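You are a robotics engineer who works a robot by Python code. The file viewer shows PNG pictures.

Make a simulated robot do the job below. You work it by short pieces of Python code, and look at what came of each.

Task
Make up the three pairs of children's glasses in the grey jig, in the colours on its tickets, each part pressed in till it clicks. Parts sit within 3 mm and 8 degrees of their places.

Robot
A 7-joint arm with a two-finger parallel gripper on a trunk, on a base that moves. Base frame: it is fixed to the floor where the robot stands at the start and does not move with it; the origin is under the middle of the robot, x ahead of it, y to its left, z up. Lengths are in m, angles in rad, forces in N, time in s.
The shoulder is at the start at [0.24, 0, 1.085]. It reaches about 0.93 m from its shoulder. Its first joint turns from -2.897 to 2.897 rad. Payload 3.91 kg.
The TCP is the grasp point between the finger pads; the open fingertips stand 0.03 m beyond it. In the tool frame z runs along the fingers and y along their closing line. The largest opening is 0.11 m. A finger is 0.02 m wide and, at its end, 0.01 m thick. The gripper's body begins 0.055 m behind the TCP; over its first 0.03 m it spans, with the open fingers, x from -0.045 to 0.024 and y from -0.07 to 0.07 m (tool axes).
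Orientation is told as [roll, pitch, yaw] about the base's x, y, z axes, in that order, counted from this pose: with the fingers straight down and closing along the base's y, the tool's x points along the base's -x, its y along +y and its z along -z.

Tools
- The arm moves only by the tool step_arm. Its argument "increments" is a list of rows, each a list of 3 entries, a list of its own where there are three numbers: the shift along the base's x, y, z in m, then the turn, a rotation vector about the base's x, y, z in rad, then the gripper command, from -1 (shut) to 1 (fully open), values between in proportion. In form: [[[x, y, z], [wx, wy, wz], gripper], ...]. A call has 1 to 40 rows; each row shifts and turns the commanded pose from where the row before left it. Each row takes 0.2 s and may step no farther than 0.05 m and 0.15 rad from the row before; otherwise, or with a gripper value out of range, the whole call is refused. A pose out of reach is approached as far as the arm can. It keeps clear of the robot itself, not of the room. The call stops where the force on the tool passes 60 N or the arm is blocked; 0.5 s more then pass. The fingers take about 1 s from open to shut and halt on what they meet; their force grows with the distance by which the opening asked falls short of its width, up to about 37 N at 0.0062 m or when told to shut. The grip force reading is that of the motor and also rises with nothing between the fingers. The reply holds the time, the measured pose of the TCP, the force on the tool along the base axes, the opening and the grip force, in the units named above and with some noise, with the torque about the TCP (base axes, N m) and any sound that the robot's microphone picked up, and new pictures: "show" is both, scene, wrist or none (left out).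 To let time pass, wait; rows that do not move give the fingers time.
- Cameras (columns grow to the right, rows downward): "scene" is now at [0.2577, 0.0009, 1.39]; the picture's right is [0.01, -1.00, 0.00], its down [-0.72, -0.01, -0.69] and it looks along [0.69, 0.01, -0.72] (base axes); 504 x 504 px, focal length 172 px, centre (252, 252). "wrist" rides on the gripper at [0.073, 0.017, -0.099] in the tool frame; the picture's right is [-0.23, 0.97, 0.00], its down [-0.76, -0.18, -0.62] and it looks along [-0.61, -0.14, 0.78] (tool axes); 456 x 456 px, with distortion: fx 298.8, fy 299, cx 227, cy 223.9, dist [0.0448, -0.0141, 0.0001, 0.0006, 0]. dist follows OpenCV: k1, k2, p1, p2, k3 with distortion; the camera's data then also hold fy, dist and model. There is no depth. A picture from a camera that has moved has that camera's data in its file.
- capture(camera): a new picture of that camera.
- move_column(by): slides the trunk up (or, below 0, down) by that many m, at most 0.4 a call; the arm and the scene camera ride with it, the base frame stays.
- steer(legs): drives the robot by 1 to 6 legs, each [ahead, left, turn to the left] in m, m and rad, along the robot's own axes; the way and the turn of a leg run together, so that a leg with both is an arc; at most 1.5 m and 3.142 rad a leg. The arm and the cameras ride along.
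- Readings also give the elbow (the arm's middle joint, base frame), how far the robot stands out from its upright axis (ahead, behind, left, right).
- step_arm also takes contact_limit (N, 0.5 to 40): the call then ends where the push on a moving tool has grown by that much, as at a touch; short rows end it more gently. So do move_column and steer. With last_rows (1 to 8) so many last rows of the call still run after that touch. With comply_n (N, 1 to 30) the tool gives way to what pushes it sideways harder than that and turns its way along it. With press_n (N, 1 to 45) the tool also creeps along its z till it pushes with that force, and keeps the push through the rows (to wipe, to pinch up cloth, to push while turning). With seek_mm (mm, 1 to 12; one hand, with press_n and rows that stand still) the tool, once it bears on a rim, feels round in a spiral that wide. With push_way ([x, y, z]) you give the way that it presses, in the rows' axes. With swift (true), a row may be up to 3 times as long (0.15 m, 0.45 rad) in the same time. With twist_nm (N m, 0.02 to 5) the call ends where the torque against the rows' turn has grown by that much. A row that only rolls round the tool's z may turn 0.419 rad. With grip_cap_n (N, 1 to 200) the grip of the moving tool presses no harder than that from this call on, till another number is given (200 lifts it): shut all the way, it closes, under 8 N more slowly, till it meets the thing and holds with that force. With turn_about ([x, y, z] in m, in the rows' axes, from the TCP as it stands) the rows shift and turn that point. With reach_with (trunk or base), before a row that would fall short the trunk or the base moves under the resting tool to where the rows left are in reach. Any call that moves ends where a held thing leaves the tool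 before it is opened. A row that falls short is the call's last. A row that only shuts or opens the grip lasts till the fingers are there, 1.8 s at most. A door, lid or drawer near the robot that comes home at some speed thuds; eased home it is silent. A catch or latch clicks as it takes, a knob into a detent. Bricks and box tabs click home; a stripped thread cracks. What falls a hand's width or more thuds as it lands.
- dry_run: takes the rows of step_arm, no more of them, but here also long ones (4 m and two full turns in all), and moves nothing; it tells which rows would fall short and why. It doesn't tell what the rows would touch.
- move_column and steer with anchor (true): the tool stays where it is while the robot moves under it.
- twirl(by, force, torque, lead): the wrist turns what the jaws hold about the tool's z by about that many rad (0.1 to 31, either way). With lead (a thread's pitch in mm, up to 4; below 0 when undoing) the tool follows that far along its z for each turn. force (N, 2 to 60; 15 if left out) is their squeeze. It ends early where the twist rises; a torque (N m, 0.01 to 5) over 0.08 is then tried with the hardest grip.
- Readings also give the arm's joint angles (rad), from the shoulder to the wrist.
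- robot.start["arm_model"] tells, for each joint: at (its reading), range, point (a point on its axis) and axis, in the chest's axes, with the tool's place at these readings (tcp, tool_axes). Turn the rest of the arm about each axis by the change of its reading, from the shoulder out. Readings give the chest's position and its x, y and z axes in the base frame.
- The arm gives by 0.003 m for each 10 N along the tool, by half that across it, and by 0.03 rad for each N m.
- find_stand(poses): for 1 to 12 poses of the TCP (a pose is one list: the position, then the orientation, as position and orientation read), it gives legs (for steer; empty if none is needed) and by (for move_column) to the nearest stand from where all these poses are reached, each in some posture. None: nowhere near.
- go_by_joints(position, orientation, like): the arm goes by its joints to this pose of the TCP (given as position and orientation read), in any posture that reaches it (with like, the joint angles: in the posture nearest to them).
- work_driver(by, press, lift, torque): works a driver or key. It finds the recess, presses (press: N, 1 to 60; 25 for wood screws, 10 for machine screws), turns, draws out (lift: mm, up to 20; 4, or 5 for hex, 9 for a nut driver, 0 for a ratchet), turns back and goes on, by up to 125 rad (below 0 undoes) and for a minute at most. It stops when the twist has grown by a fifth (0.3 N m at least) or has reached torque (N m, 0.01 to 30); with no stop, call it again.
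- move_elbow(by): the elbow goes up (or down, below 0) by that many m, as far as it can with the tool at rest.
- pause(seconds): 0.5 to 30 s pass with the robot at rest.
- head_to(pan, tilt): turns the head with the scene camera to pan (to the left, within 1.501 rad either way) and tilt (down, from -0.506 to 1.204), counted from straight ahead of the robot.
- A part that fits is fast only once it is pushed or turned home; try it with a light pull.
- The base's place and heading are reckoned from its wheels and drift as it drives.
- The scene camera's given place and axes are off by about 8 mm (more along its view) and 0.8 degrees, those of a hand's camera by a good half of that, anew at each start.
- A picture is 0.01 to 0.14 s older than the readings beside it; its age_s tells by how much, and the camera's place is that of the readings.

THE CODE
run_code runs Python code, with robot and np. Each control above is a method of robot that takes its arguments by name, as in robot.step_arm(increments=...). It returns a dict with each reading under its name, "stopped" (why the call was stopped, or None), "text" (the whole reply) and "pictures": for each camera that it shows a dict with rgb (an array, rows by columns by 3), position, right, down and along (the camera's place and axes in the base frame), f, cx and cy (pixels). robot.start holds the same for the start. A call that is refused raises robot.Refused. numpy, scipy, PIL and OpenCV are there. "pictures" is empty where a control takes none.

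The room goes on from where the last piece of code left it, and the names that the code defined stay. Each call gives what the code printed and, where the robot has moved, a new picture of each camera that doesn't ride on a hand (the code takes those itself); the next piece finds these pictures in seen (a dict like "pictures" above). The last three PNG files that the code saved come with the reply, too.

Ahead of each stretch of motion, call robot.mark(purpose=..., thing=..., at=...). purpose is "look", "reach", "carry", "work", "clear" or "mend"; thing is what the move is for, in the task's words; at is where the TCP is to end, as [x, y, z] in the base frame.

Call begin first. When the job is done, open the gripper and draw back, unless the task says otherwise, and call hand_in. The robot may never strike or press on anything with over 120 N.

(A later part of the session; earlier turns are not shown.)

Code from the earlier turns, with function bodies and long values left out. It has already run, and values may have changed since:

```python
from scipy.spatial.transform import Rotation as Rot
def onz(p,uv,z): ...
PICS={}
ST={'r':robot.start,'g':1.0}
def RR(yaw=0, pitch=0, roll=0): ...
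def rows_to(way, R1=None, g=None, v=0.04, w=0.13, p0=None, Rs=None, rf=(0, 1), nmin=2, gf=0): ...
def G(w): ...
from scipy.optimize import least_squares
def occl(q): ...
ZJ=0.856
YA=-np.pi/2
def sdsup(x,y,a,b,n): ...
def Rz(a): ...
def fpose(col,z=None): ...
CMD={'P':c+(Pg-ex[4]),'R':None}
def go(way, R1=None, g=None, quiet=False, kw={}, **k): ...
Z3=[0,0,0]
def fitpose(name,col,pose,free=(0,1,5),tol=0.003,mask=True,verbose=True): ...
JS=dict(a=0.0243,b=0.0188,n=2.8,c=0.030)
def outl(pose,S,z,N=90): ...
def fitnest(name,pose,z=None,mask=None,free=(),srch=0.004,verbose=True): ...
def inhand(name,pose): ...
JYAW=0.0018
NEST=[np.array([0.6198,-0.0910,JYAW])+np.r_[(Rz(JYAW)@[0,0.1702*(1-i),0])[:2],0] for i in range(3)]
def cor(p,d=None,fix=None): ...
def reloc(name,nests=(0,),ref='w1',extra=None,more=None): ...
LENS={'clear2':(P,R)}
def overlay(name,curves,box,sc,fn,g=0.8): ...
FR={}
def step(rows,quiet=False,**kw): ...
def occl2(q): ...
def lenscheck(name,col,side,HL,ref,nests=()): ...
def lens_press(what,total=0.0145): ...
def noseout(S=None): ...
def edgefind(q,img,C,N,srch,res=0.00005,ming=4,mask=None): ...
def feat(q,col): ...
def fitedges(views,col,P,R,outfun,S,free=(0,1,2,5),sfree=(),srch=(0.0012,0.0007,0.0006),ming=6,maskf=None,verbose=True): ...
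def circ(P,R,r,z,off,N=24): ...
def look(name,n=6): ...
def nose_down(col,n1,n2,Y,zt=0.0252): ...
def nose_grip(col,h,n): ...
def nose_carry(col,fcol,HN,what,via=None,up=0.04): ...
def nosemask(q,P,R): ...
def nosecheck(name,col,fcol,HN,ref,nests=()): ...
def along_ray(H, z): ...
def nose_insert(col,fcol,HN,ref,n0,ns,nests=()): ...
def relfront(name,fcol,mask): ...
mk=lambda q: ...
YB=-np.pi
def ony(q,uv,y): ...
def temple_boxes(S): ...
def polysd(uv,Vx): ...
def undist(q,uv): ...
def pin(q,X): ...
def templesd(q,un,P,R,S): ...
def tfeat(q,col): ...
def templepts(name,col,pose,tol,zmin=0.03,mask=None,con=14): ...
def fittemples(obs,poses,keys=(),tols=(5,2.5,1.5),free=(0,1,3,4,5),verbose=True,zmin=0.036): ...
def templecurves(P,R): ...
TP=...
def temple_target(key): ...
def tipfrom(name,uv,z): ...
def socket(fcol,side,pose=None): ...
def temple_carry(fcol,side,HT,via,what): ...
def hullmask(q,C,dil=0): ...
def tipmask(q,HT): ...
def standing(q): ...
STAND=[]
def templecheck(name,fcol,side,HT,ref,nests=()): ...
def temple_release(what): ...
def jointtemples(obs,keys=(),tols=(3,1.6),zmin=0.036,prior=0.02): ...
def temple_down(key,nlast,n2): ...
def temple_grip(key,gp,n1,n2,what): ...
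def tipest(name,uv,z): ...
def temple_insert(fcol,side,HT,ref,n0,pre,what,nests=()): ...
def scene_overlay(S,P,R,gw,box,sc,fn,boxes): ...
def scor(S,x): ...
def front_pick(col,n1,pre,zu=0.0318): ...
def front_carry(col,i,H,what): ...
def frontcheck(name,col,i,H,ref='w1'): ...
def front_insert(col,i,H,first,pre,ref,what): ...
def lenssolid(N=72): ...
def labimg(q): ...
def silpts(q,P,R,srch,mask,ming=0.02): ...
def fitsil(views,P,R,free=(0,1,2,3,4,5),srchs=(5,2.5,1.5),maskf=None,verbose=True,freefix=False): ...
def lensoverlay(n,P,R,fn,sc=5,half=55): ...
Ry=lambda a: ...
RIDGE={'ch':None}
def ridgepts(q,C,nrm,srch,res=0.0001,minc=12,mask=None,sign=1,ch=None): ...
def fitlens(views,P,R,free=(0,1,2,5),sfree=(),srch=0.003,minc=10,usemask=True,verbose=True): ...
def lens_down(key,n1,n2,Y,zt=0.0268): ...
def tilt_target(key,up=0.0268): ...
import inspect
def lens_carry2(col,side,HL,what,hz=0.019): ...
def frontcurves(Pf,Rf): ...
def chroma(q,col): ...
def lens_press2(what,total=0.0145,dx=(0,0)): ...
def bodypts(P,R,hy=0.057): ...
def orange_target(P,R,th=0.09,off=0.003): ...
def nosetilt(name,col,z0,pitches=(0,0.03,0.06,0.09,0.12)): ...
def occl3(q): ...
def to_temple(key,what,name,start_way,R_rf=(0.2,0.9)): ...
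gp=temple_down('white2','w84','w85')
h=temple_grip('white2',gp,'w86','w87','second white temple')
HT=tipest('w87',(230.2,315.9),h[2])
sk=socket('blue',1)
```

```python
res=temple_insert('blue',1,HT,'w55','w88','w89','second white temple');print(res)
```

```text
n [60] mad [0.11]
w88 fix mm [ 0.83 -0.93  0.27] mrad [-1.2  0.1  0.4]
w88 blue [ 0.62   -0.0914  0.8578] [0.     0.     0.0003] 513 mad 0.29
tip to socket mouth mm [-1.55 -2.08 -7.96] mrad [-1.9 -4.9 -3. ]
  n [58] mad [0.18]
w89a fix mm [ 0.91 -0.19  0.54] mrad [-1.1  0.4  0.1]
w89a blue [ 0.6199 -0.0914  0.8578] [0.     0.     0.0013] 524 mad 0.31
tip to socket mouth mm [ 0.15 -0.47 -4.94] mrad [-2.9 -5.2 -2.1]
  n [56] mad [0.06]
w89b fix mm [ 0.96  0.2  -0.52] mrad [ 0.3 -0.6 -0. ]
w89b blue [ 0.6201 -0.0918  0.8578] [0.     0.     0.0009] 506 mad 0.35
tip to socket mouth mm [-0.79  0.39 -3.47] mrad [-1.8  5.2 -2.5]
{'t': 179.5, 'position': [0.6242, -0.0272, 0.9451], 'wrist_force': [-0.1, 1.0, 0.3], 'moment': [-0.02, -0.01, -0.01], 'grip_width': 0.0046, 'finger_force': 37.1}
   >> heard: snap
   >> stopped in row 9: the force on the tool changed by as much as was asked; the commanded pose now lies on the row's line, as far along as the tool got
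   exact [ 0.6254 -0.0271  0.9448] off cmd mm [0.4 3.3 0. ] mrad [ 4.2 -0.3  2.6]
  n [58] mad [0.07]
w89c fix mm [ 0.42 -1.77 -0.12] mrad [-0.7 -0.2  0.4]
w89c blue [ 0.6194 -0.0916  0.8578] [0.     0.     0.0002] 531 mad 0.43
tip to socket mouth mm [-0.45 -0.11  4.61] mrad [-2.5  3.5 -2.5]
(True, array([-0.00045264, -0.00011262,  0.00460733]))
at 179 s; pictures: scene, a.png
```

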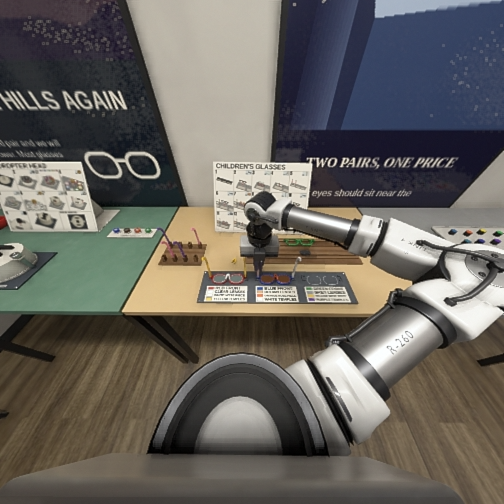

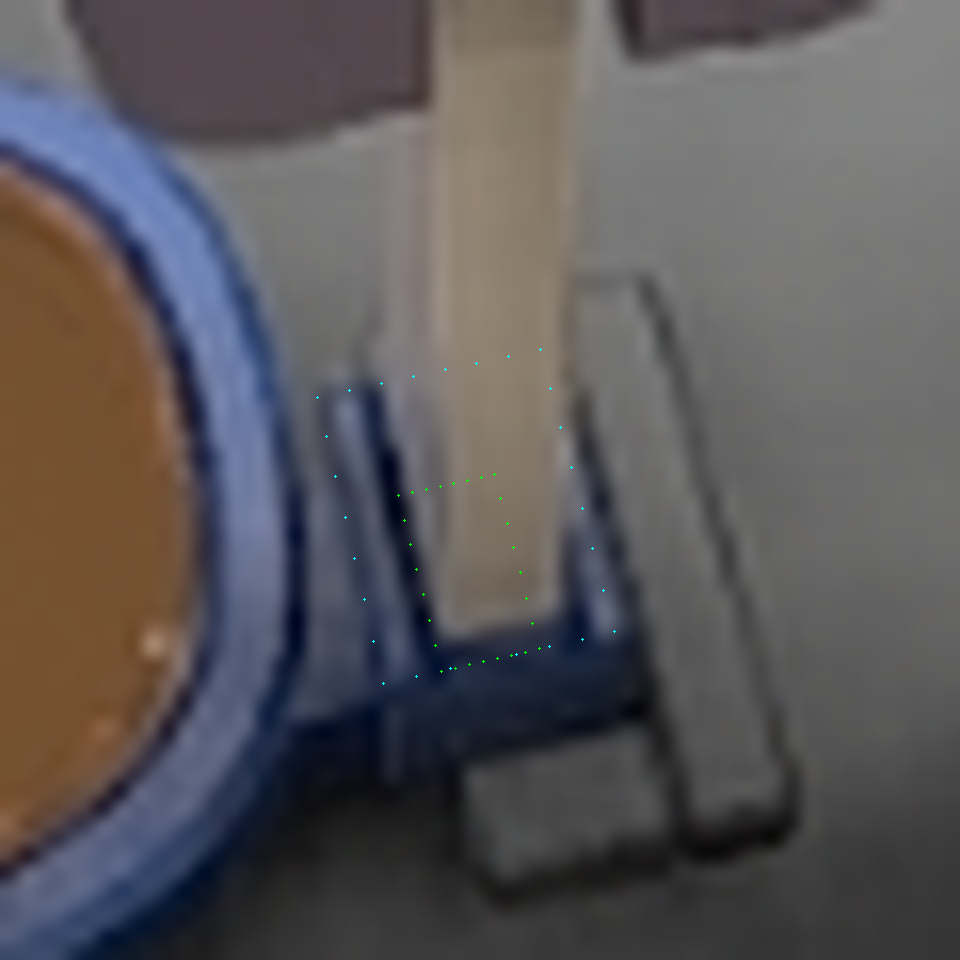

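```python
STAND.append(('blue',1));temple_release('second white temple')
Pf,Rf=fpose('green');hov=np.r_[(Pf+Rf@[0,-0.030,0])[:2],0.915];print(hov)
robot.mark(purpose='reach',thing='green front',at=[round(hov[0],4),round(hov[1],4),0.8946])
c=CMD['P'].copy()
rows=rows_to([c+[0.02,0,0.012],c+[0.075,-0.015,0.025],hov+[-0.012,0.018,0.035],hov],RR(YA),G(0.060),p0=CMD['P'],Rs=CMD['R'],rf=(0.17,0.95),gf=0.3,w=0.14)
print((np.cumsum([r[0] for r in rows],0)+CMD['P']).round(3).tolist())
step(rows)
look('w90')
for nm in(True,False):
    ST['norm']=nm;ps=fitpose('w90','green',fpose('green'))
overlay('w90',frontcurves(*ps),(60,100,380,456),3,'a.png',0.8)
```

```text
[ 0.8129 -0.2411  0.915 ]
[[0.634, -0.03, 0.95], [0.654, -0.033, 0.959], [0.674, -0.038, 0.964], [0.693, -0.047, 0.967], [0.708, -0.061, 0.968], [0.719, -0.08, 0.966], [0.73, -0.098, 0.964], [0.741, -0.117, 0.962], [0.751, -0.136, 0.96], [0.762, -0.154, 0.958], [0.772, -0.173, 0.956], [0.783, -0.191, 0.954], [0.793, -0.21, 0.951], [0.803, -0.226, 0.942], [0.81, -0.236, 0.924], [0.813, -0.241, 0.915]]
{'t': 184.0, 'position': [0.8134, -0.238, 0.9148], 'wrist_force': [0.4, 1.0, -0.4], 'moment': [0.01, 0.02, 0.03], 'grip_width': 0.0598, 'finger_force': 0.3}
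   exact [ 0.8128 -0.239   0.9135] off cmd mm [-0.1  2.1 -1.5] mrad [ 1.   2.5 -0.8]
w90 green [ 0.8126 -0.2107  0.8628] [0.     0.     0.0035] 1152 mad 0.6
w90 green [ 0.8127 -0.2109  0.8628] [0.     0.     0.0035] 1116 mad 0.38
at 184 s; pictures: scene, a.png
```

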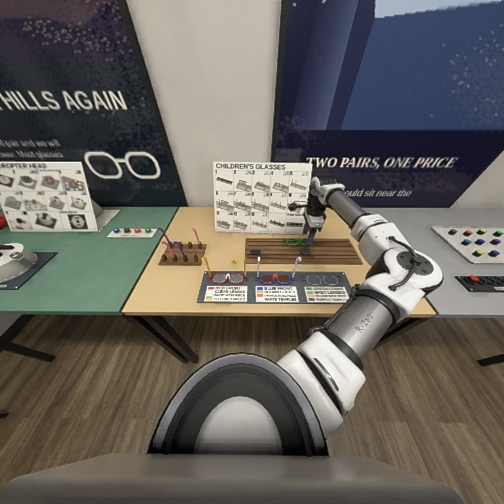

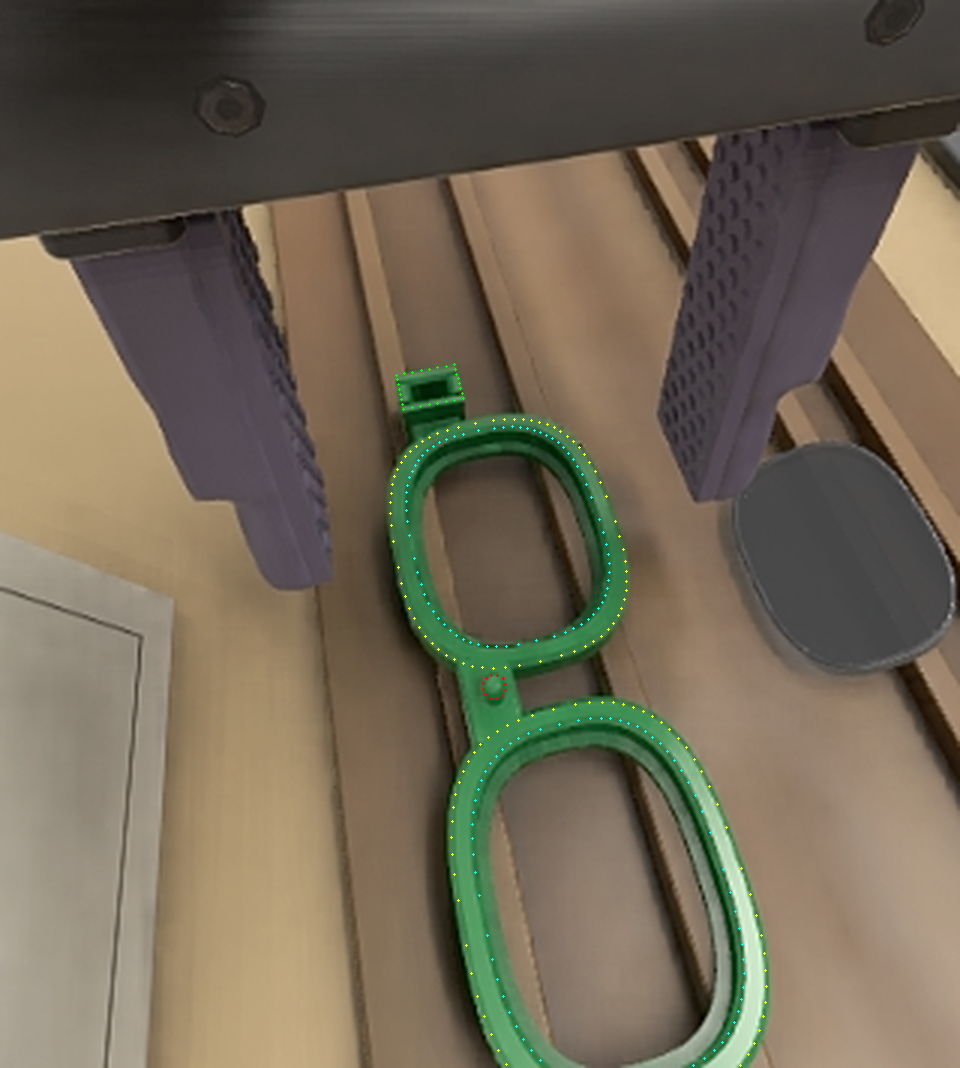

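```python
ST['norm']=False
H=front_pick('green','w90','w91')
front_carry('green',2,H,'green front')
look('w92');first=frontcheck('w92','green',2,H)
overlay('w92',frontcurves(*ST['front'])+[(outl(NEST[2],JS,ZJ)[0],(255,0,255))],(100,140,400,456),3.4,'a.png',0.8)
```

```text
w90 green [ 0.8127 -0.2109  0.8628] [0.     0.     0.0035] 1116 mad 0.38
to go [ -0.5  -2.7 -19.2] [-1.  -2.5  4.2]
w91a green [ 0.8123 -0.2104  0.8634] [0.     0.     0.0034] 1107 mad 0.39
in hand [ 0.0299 -0.0016  0.0311]
{'t': 186.2, 'position': [0.814, -0.2404, 0.8968], 'wrist_force': [0.6, -0.1, 0.4], 'moment': [0.04, -0.02, 0.01], 'grip_width': 0.0407, 'finger_force': 21.9}
   exact [ 0.8118 -0.2416  0.8951] off cmd mm [ 0.9  1.4 -1.4] mrad [-0.5  3.5  2.9]
w91b green [ 0.8128 -0.2107  0.8635] [0.     0.     0.0053] 1013 mad 0.42
in hand [ 0.03   -0.0001  0.0321]
{'t': 188.1, 'position': [0.6205, -0.2881, 0.9018], 'wrist_force': [-1.2, 1.5, 0.0], 'moment': [0.02, -0.03, 0.04], 'grip_width': 0.0406, 'finger_force': 21.0}
   exact [ 0.621  -0.2888  0.9023] off cmd mm [0.6 2.4 0.4] mrad [0.  0.4 5. ]
  n [68, 52] mad [1.18, 0.57]
w92 fix mm [-1.3  -0.23 -0.67] mrad [  1.6 -36.6   6.4]
w92 green [ 0.6203 -0.259   0.8695] [ 0.0015 -0.0362  0.0128] 1060 mad 0.48
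to go mm [ -0.15  -2.24 -11.74] mrad [ -1.5  36.2 -11. ]
at 188 s; pictures: scene, a.png
```

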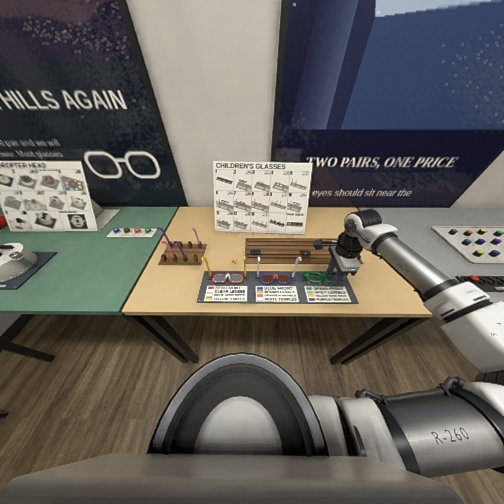

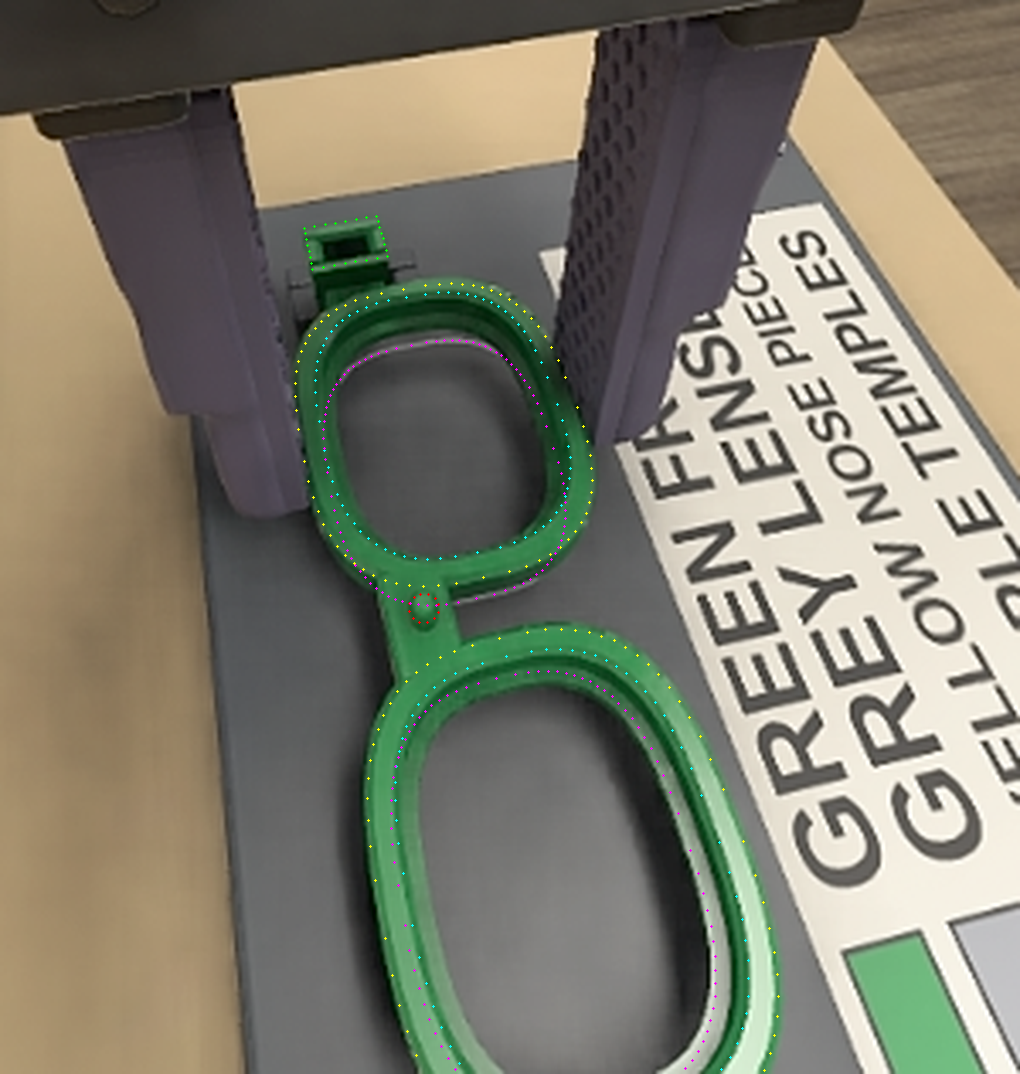

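```python
PICS['w92']['fix']=PICS['w92']['fix0'].copy()
for n,fn in (('w82','a.png'),('w83c','b.png')):
    overlay(n,[(outl(NEST[2],JS,ZJ)[0],(255,0,255))],(0,170,280,420),4,fn,0.8)
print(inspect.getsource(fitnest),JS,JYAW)
for n in ['w82','w83a','w83b','w83c']:
    fitnest(n,NEST[2],mask=occl2(cor(PICS[n])),srch=0.003)
```

```text
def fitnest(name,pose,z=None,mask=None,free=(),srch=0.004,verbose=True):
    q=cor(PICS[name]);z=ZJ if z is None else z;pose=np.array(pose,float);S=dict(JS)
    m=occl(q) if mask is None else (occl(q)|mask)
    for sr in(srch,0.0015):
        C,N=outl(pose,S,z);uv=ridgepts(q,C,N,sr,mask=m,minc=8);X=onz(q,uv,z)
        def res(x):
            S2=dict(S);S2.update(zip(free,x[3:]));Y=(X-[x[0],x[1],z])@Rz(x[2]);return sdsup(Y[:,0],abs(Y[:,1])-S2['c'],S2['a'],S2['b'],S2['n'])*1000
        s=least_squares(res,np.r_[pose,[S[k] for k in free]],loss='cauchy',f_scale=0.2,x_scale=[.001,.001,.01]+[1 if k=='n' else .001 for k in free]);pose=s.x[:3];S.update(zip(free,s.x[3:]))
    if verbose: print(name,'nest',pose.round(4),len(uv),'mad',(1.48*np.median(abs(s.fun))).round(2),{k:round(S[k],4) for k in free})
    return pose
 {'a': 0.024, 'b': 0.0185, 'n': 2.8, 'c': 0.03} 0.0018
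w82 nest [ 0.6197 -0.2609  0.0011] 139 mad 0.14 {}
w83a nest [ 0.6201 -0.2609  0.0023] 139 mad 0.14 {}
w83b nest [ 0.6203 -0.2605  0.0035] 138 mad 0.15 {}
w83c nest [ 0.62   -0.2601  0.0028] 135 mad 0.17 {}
at 188 s; pictures: a.png, b.png
```

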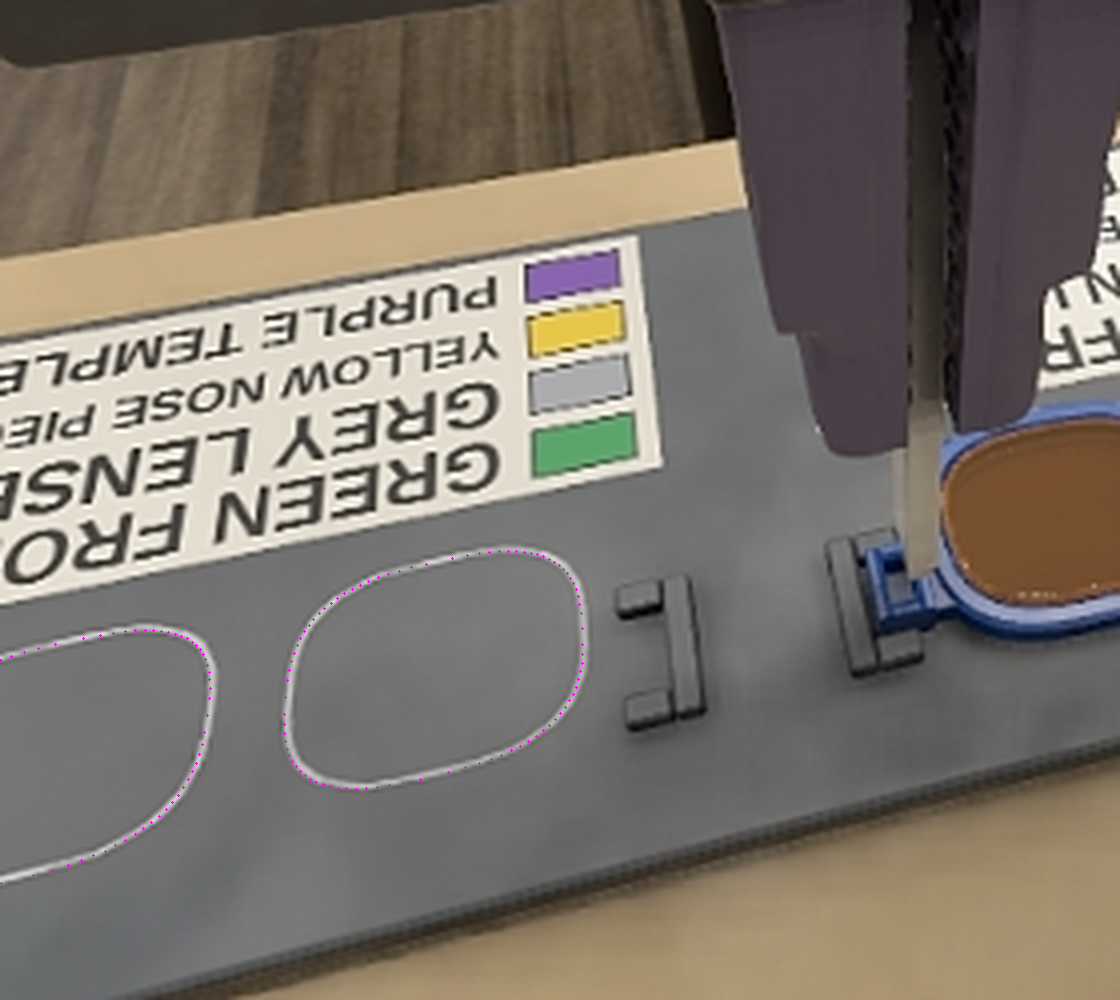

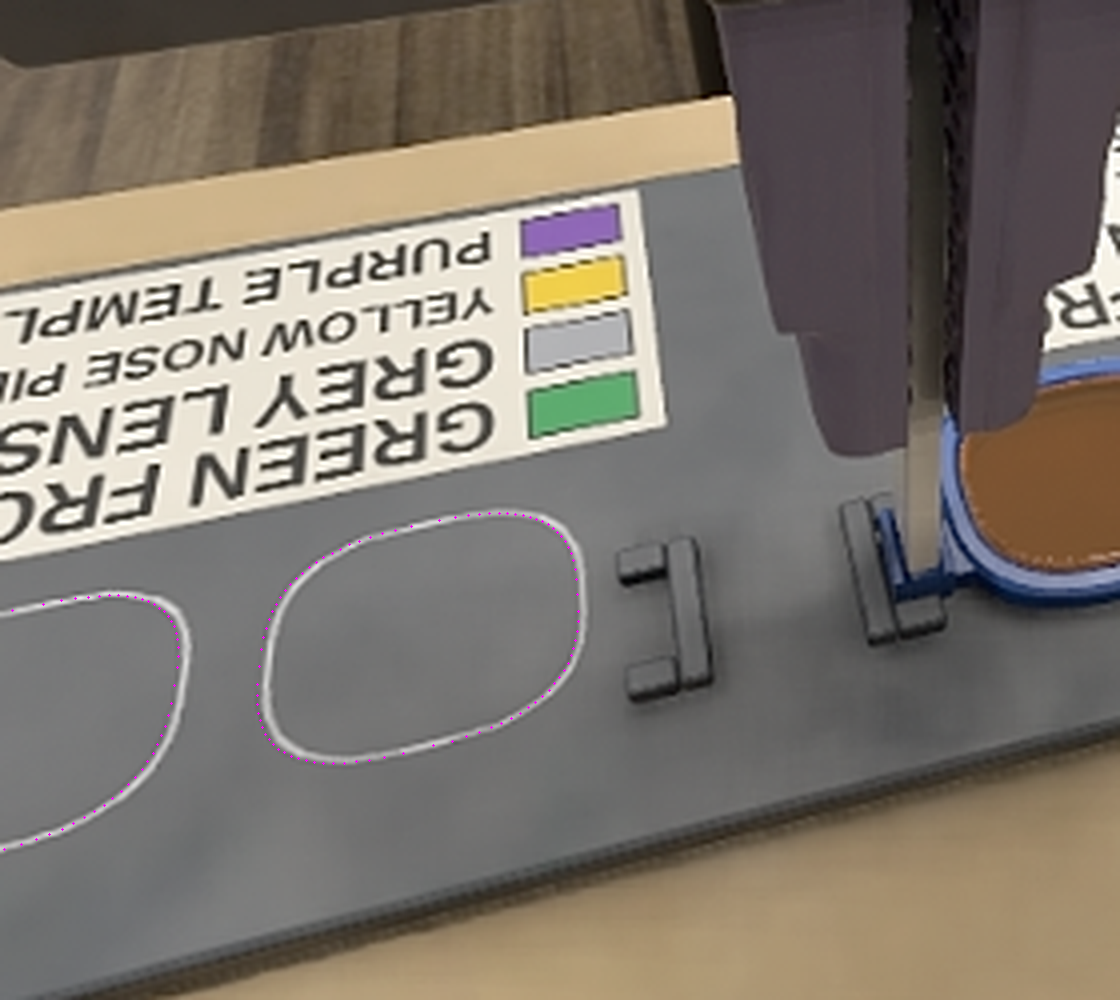

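```python
def refcopy(src,dst,i):
    p=dict(PICS[src]);p['fix']=PICS[src]['fix'].copy();PICS[dst]=p
    q=cor(p);C,N=outl(NEST[i],JS,ZJ);uv=ridgepts(q,C,N,0.0015,mask=occl(q),minc=8)
    def res(x):
        Y=(onz(cor(p,fix=x),uv,ZJ)-[NEST[i][0],NEST[i][1],ZJ])@Rz(JYAW)
        return np.r_[sdsup(Y[:,0],abs(Y[:,1])-JS['c'],JS['a'],JS['b'],JS['n'])/0.0003,(x[:3]-PICS[src]['fix'][:3])/0.001,x[3:]/0.003]
    s=least_squares(res,p['fix'],loss='cauchy',f_scale=1.5,x_scale=0.001);p['fix']=s.x;print(dst,(s.x*1000).round(2))
refcopy('w82','g82',2);refcopy('w83a','g83',2)
def frontcheck2(name,col,i,H,ref):
    q=cor(PICS[name]);reloc(name,(),ref=ref,extra=standing(q));q=cor(PICS[name]);pose=(q['P']+q['R']@H[0],q['R']@H[1])
    P,R=fitpose(name,col,pose,(0,1,5),mask=occl2(q)|standing(q),tol=0.002);ST['front']=(P,R)
    dP=np.r_[NEST[i][:2],ZJ]-P;dR=Rot.from_matrix(Rz(JYAW)@R.T).as_rotvec()
    print('to go mm',(dP*1000).round(2),'mrad',(dR*1000).round(1));return dP,dR,P-q['P']
for ref in('g83','g82'): first=frontcheck2('w92','green',2,H,ref)
overlay('w92',frontcurves(*ST['front'])+[(outl(NEST[2],JS,ZJ)[0],(255,0,255))],(160,180,330,456),4.2,'a.png',0.8)
```

```text
g82 [ 1.76 -1.31 -0.51  0.09  1.7   0.28]
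g83 [ 1.37 -0.96 -0.33 -0.12  1.88 -0.91]
  n [102] mad [0.08]
w92 fix mm [ 0.83 -0.21 -0.95] mrad [-0.2 -0.9 -1.1]
w92 green [ 0.6215 -0.259   0.8692] [-0.0001 -0.0004  0.0052] 1060 mad 0.48
to go mm [ -1.36  -2.21 -11.4 ] mrad [ 0.1  0.4 -3.4]
  n [102] mad [0.09]
w92 fix mm [ 0.86 -0.16 -0.87] mrad [-0.  -1.  -1.2]
w92 green [ 0.6215 -0.2589  0.8693] [-0.     -0.0006  0.0051] 1060 mad 0.48
to go mm [ -1.39  -2.26 -11.49] mrad [ 0.   0.6 -3.3]
at 188 s; pictures: a.png
```

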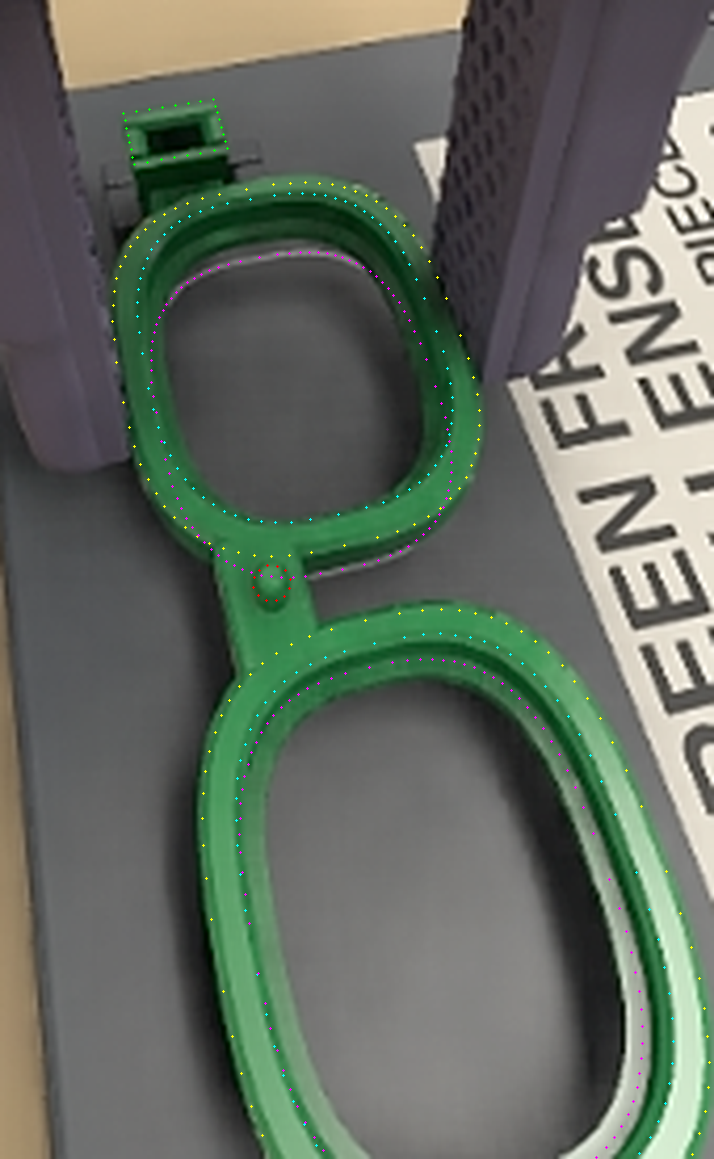

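```python
frontcheck=frontcheck2
r_=front_insert('green',2,H,first,'w93','w92','green front');print(r_,FR.get('green'))
```

```text
n [94] mad [0.03]
w93a fix mm [ 0.88  0.66 -0.05] mrad [ 0.5 -0.4  0.8]
w93a green [ 0.6207 -0.2612  0.8641] [0.0001 0.0009 0.0046] 1037 mad 0.48
to go mm [-0.61  0.02 -6.26] mrad [-0.1 -0.9 -2.8]
{'t': 190.9, 'position': [0.6192, -0.2904, 0.8906], 'wrist_force': [-0.4, -0.8, 3.7], 'moment': [-0.04, -0.02, 0.01], 'grip_width': 0.0407, 'finger_force': 21.5}
   >> stopped in row 7: the force on the tool changed by as much as was asked; the commanded pose now lies on the row's line, as far along as the tool got
   exact [ 0.6201 -0.2915  0.891 ] off cmd mm [1.4 1.4 0. ] mrad [ 2.5  0.7 -1. ]
  n [90] mad [0.05]
w93b fix mm [ 0.7   0.48 -0.46] mrad [-0.1 -0.6  0.9]
w93b green [ 0.6207 -0.2609  0.8588] [ 0.0069  0.0004 -0.0043] 967 mad 0.49
w93b green [ 0.6205 -0.2613  0.8578] [ 0.      0.     -0.0016] 968 mad 0.43
None (array([ 0.62051163, -0.26132955,  0.85780387]), array([[ 0.99999871,  0.0016052 ,  0.        ],
       [-0.0016052 ,  0.99999871,  0.        ],
       [ 0.        ,  0.        ,  1.        ]]))
at 191 s; pictures: scene, a.png
```

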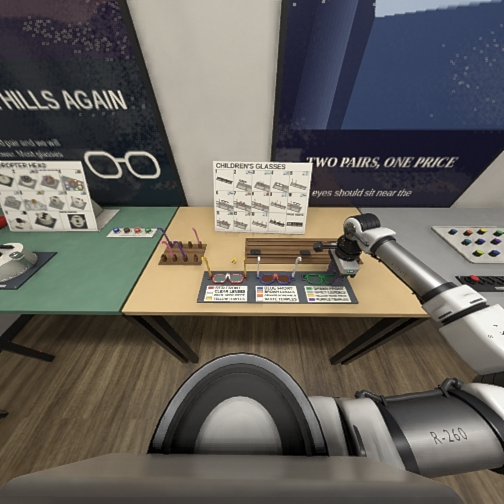

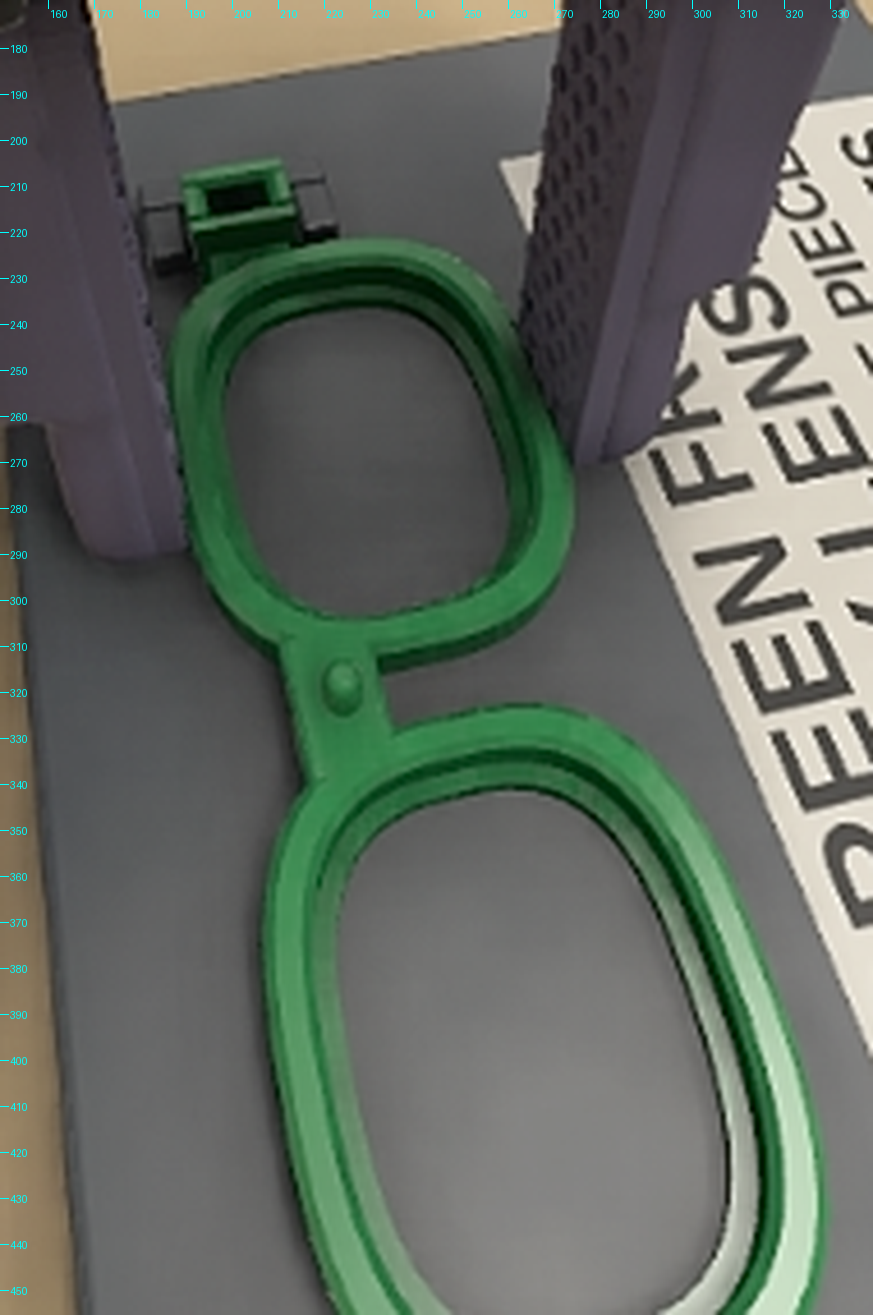

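```python
RIDGE['ch']='grey'
for n in ['w64','w65','w90','w91a']:
    try:
        b=fitlens([n],[0.7522,-0.2240,0.867],Ry(0.38),free=(0,1,2,4,5),srch=0.003)
    except Exception as e: print(n,e)
b=fitlens(['w90'],[0.7522,-0.2240,0.867],Ry(0.38),free=(0,1,2,4,5),srch=0.003);lensoverlay('w90',b[0],b[1],'a.png',7)
for n in ['w64','w65']:
    try:
        c=fitlens([n],[0.7535,-0.0190,0.867],Ry(0.38)@Rz(-0.06),free=(0,1,5),srch=0.003)
    except Exception as e: print(n,e)
```

```text
['w64'] [ 0.7502 -0.2238  0.8645] rpy [ 0.001  0.411 -0.003] [57] mad 0.19 {}
['w65'] [ 0.7518 -0.2226  0.8664] rpy [ 0.008  0.388 -0.022] [53] mad 0.3 {}
['w90'] [ 0.7529 -0.2245  0.8663] rpy [ 0.003  0.326 -0.009] [58] mad 0.24 {}
['w91a'] [ 0.7522 -0.2242  0.8658] rpy [ 0.005  0.409 -0.012] [59] mad 0.28 {}
['w90'] [ 0.7529 -0.2245  0.8663] rpy [ 0.003  0.326 -0.009] [58] mad 0.24 {}
['w64'] [ 0.7553 -0.0189  0.867 ] rpy [ 0.016  0.38  -0.102] [39] mad 0.25 {}
['w65'] [ 0.7553 -0.0189  0.867 ] rpy [-0.006  0.38  -0.045] [27] mad 0.33 {}
at 191 s; pictures: a.png
```

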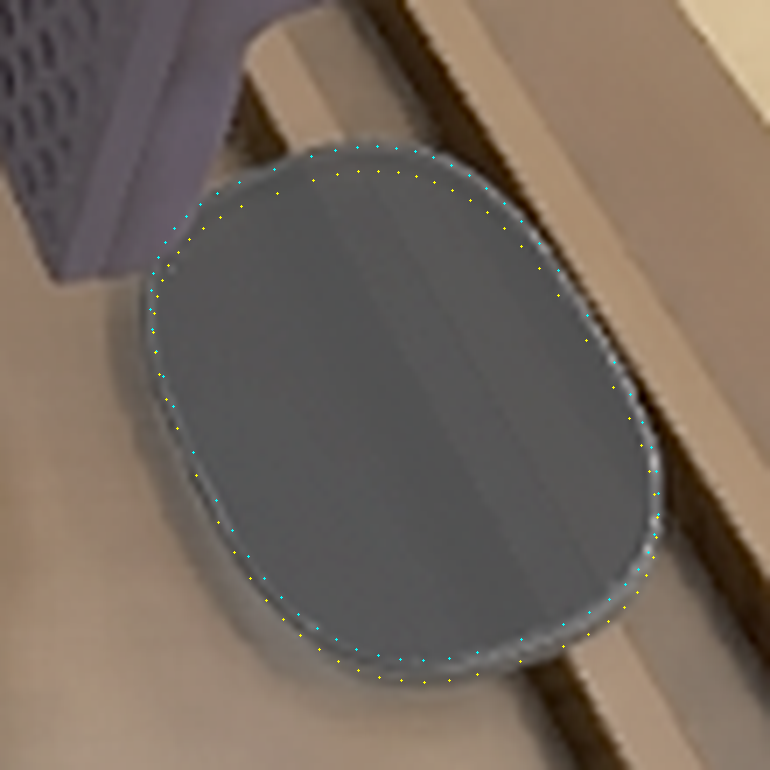

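```python
LENS['grey2']=(np.array([0.7525,-0.2242,0.8669]),Ry(0.385)@Rz(-0.01))
LENS['grey1']=(np.array([0.7553,-0.0192,0.8668]),Ry(0.34)@Rz(-0.065))
robot.mark(purpose='clear',thing='green front',at=(CMD['P']+[0,0,0.016]).round(4).tolist())
g=G(0.0505)
step([[Z3,Z3,g],[[0,0,0.006],Z3,g],[[0,0,0.010],Z3,g]],quiet=True)
look('w94');reloc('w94',(),ref='w92');q=cor(PICS['w94']);FR['green']=fitpose('w94','green',FR['green'],mask=occl2(q)|standing(q),tol=0.002)
fitpose('w94','green',FR['green'],free=(0,1,2,3,4,5),mask=occl2(q)|standing(q),tol=0.002)
def to_tilted(key,what,name,way0,rf=(0.1,0.9)):
    Pg,Rg=tilt_target(key,0.0272);n_=LENS[key][1][:,2];hov=Pg+n_*0.02
    robot.mark(purpose='reach',thing=what,at=Pg.round(4).tolist())
    rows=rows_to(way0+[hov+n_*0.022,hov],Rg,G(0.054),p0=CMD['P'],Rs=CMD['R'],rf=rf,gf=0.2,w=0.14)
    d=robot.dry_run(increments=rows)['text'];print(d);assert 'every row' in d
    print((np.cumsum([r[0] for r in rows],0)+CMD['P']).round(3).tolist())
    step(rows);look(name)
    b=fitlens([name],*LENS[key],free=(0,1,2,4,5),srch=0.003);print(inhand(name,b[:2])[0].round(4))
    c=fitlens([name],*LENS[key],free=(0,1,4,5),srch=0.003);print(inhand(name,c[:2])[0].round(4))
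    lensoverlay(name,c[0],c[1],'a.png',6,half=80);return b,c
b,c=to_tilted('grey2','first grey lens','w95',[CMD['P']+[0.01,0,0.025]])
```

```text
n [96] mad [0.03]
w94 fix mm [ 0.94 -0.57  0.25] mrad [-0.1 -0.2  0.7]
w94 green [ 0.6205 -0.2613  0.8578] [ 0.      0.     -0.0007] 1017 mad 0.37
w94 green [ 0.6206 -0.2609  0.8587] [ 0.0061  0.0206 -0.0028] 1022 mad 0.37
every row is in reach
[[0.621, -0.293, 0.913], [0.627, -0.293, 0.926], [0.638, -0.289, 0.932], [0.65, -0.283, 0.932], [0.663, -0.277, 0.932], [0.675, -0.272, 0.932], [0.688, -0.266, 0.932], [0.7, -0.26, 0.932], [0.713, -0.254, 0.931], [0.725, -0.249, 0.931], [0.738, -0.243, 0.931], [0.75, -0.237, 0.931], [0.763, -0.232, 0.931], [0.775, -0.226, 0.93], [0.773, -0.224, 0.917], [0.77, -0.224, 0.911]]
{'t': 196.0, 'position': [0.7725, -0.2217, 0.9101], 'wrist_force': [-0.5, -0.3, 0.2], 'moment': [-0.02, 0.0, 0.0], 'grip_width': 0.0537, 'finger_force': 0.1}
   exact [ 0.7736 -0.222   0.9097] off cmd mm [ 3.4  2.2 -0.9] mrad [0.9 3.8 4.4]
['w95'] [ 0.753  -0.2235  0.8675] rpy [-0.003  0.385 -0.002] [69] mad 0.34 {}
[-0.0028  0.002   0.0466]
['w95'] [ 0.7523 -0.2234  0.8669] rpy [ 0.003  0.4   -0.017] [68] mad 0.46 {}
[-0.0032  0.0019  0.0474]
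at 196 s; pictures: scene, a.png
```

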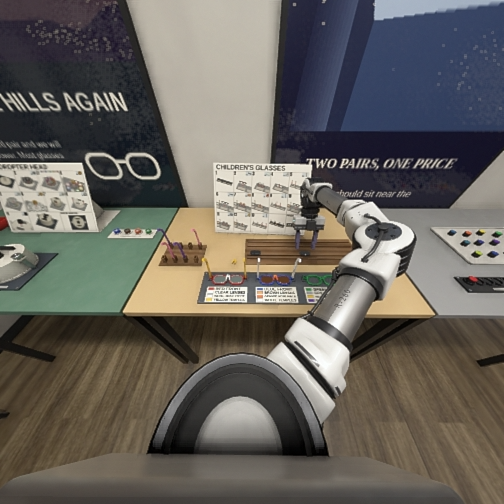

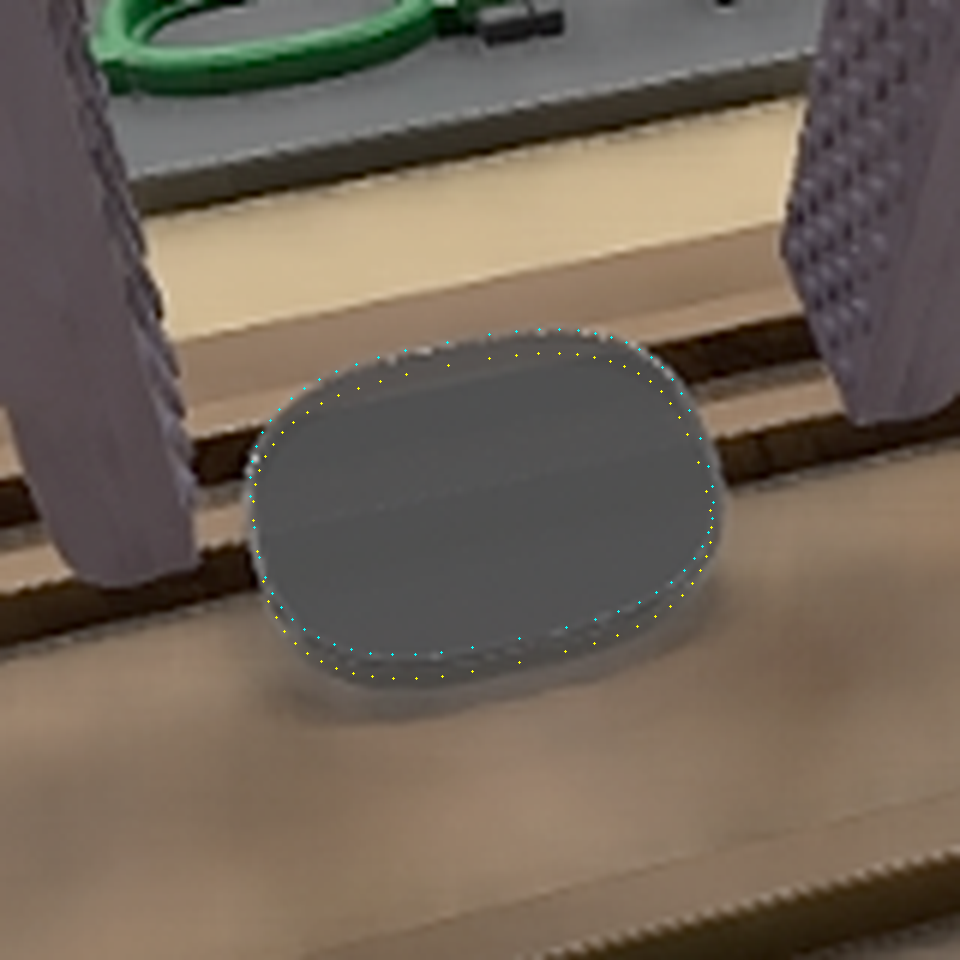

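```python
def tilted_down(key,n1,n2,P,R):
    LENS[key]=(P,R)
    Pg,Rg=tilt_target(key,0.0272);q=cor(PICS[n1]);dP=Pg-q['P'];dR=Rot.from_matrix(Rg@q['R'].T).as_rotvec();print((dP*1000).round(1),(dR*1000).round(1))
    end=CMD['P']+dP;n_=R[:,2]
    go([end+n_*0.010,end],Rot.from_rotvec(dR*[.7,.9,.9]).as_matrix()@CMD['R'],G(0.050),v=0.009,rf=(0,0.6),kw=dict(contact_limit=4))
    look(n2);b=fitlens([n2],P,R,free=(0,1,2,4,5),srch=0.002);h=inhand(n2,b[:2]);print(h[0].round(4),Rot.from_matrix(RR(YB)@h[1]).as_rotvec().round(3))
    c=fitlens([n2],P,R,free=(0,1,4,5),srch=0.002);h2=inhand(n2,c[:2]);print(h2[0].round(4),Rot.from_matrix(RR(YB)@h2[1]).as_rotvec().round(3))
    lensoverlay(n2,b[0],b[1],'a.png',6,half=80);return h,h2
h,h2=tilted_down('grey2','w95','w96',np.array([0.7527,-0.2235,0.8672]),Ry(0.388)@Rz(-0.01))
```

```text
[-10.3  -2.  -17.2] [-0.9 -0.8 -4.4]
{'t': 197.3, 'position': [0.7634, -0.223, 0.8921], 'wrist_force': [-0.7, -0.2, 0.0], 'moment': [-0.02, -0.01, 0.0], 'grip_width': 0.0498, 'finger_force': 0.1}
   exact [ 0.7622 -0.2245  0.8936] off cmd mm [2.3 1.7 0.2] mrad [-0.7  4.8  0. ]
['w96'] [ 0.7532 -0.2231  0.867 ] rpy [-0.006  0.326  0.008] [63] mad 0.24 {}
[ 0.0005 -0.0003  0.0273] [-0.006 -0.063  0.02 ]
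['w96'] [ 0.7534 -0.2231  0.8672] rpy [-0.007  0.321  0.011] [63] mad 0.3 {}
[ 0.0006 -0.0003  0.0271] [-0.007 -0.068  0.022]
at 197 s; pictures: scene, a.png
```

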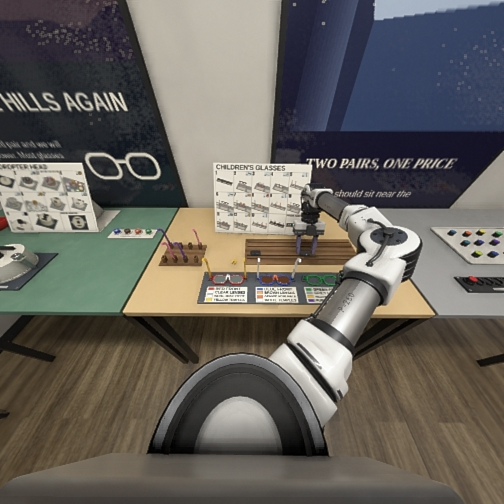

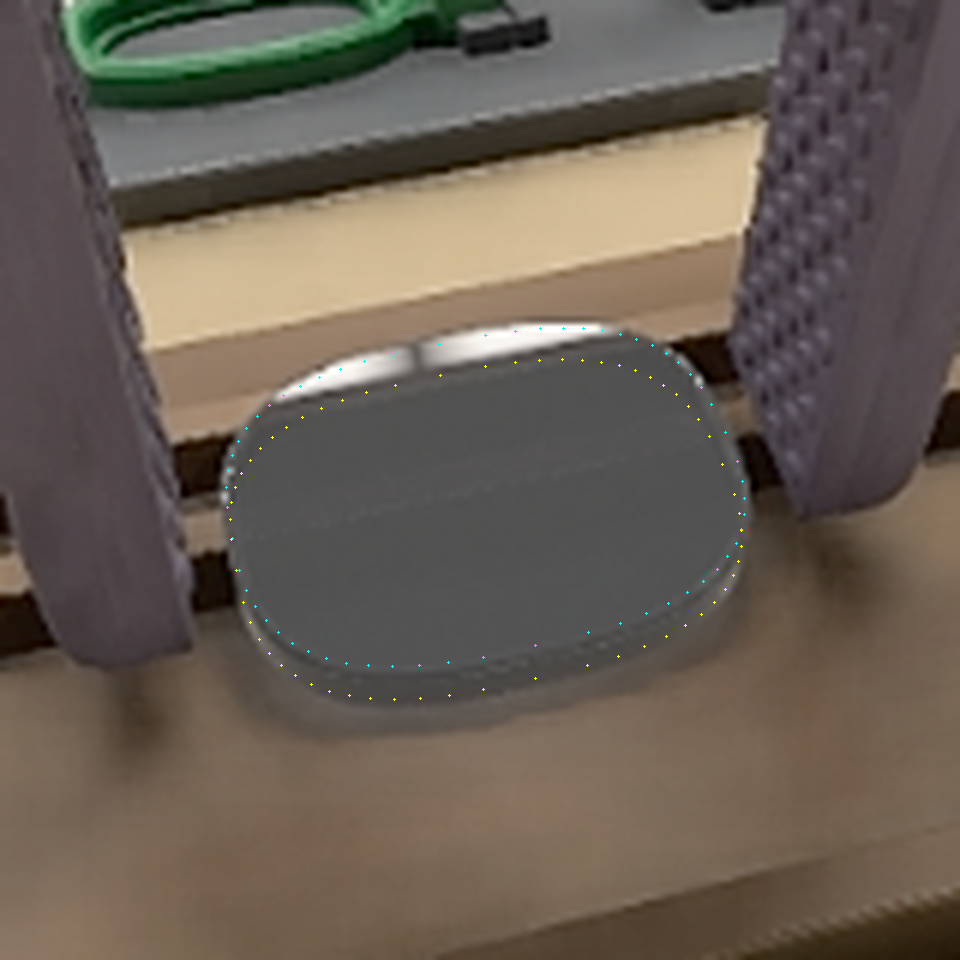

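```python
step([[(CMD['R']@[0,0,0.0004]).tolist(),Z3,-1],[Z3,Z3,-1]],grip_cap_n=12)
assert 0.041<ST['r']['grip_width']<0.0445
look('w97')
HL=(np.array([0.0002,-0.0003,0.0271]),RR(YB).T@Ry(0.005))
lens_carry2('green',-1,HL,'first grey lens')
look('w98')
def lensinhand(n,HL,fn='a.png'):
    q=cor(PICS[n]);Pn,Rn=q['P']+q['R']@HL[0],q['R']@HL[1]
    for fr in((0,1,5),(0,1,4,5),(0,1,2,3,4,5)):
        x=fitlens([n],Pn,Rn,free=fr,usemask=False,srch=0.0012,verbose=False);h=inhand(n,x[:2]);print(n,fr,h[0].round(4),Rot.from_matrix(RR(YB)@h[1]).as_rotvec().round(3))
    lensoverlay(n,Pn,Rn,fn,8,half=60)
lensinhand('w97',HL,'b.png');lensinhand('w98',HL)
for nm in(True,False):
    ST['norm']=nm;first=lenscheck('w98','green',-1,HL,'w92')
```

```text
{'t': 198.7, 'position': [0.7612, -0.2237, 0.8932], 'wrist_force': [-0.6, -0.2, -0.2], 'moment': [0.0, -0.02, -0.01], 'grip_width': 0.0426, 'finger_force': 9.9}
   exact [ 0.7618 -0.2248  0.8918] off cmd mm [ 2.   1.4 -1.3] mrad [ 1.2  2.6 -0.2]
{'t': 200.4, 'position': [0.6234, -0.289, 0.902], 'wrist_force': [-0.2, 0.5, 0.7], 'moment': [0.01, 0.01, 0.0], 'grip_width': 0.0426, 'finger_force': 10.0}
   exact [ 0.6229 -0.29    0.901 ] off cmd mm [ 2.8  1.6 -2.9] mrad [ 0.5  1.4 -0.1]
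w97 (0, 1, 5) [ 0.0006 -0.      0.0269] [-0.003  0.005  0.008]
w97 (0, 1, 4, 5) [ 0.0002 -0.0002  0.0271] [-0.004  0.045  0.009]
w97 (0, 1, 2, 3, 4, 5) [ 0.0005 -0.0003  0.0272] [-0.048  0.005  0.045]
w98 (0, 1, 5) [ 0.0007 -0.0005  0.0271] [0.    0.005 0.049]
w98 (0, 1, 4, 5) [0.0006 0.     0.0271] [-0.     0.033  0.028]
w98 (0, 1, 2, 3, 4, 5) [-0.0009 -0.0008  0.0298] [-0.     0.078  0.036]
  n [24] mad [0.17]
w98 fix mm [ 0.64 -0.74 -0.11] mrad [-0.2  0.1  0.5]
w98 green [ 0.62   -0.2613  0.8578] [0.     0.     0.0034] 581 mad 0.38
lens underside to rim top mm [-3.77 -0.83 -5.  ] mrad [-0.3 -1.5  3.7]
  n [24] mad [0.17]
w98 fix mm [ 0.64 -0.74 -0.11] mrad [-0.2  0.1  0.5]
w98 green [ 0.6201 -0.2611  0.8578] [ 0.      0.     -0.0021] 262 mad 0.45
lens underside to rim top mm [-3.83 -0.67 -5.  ] mrad [-0.3 -1.5 -1.8]
at 200 s; pictures: scene, b.png, a.png
```

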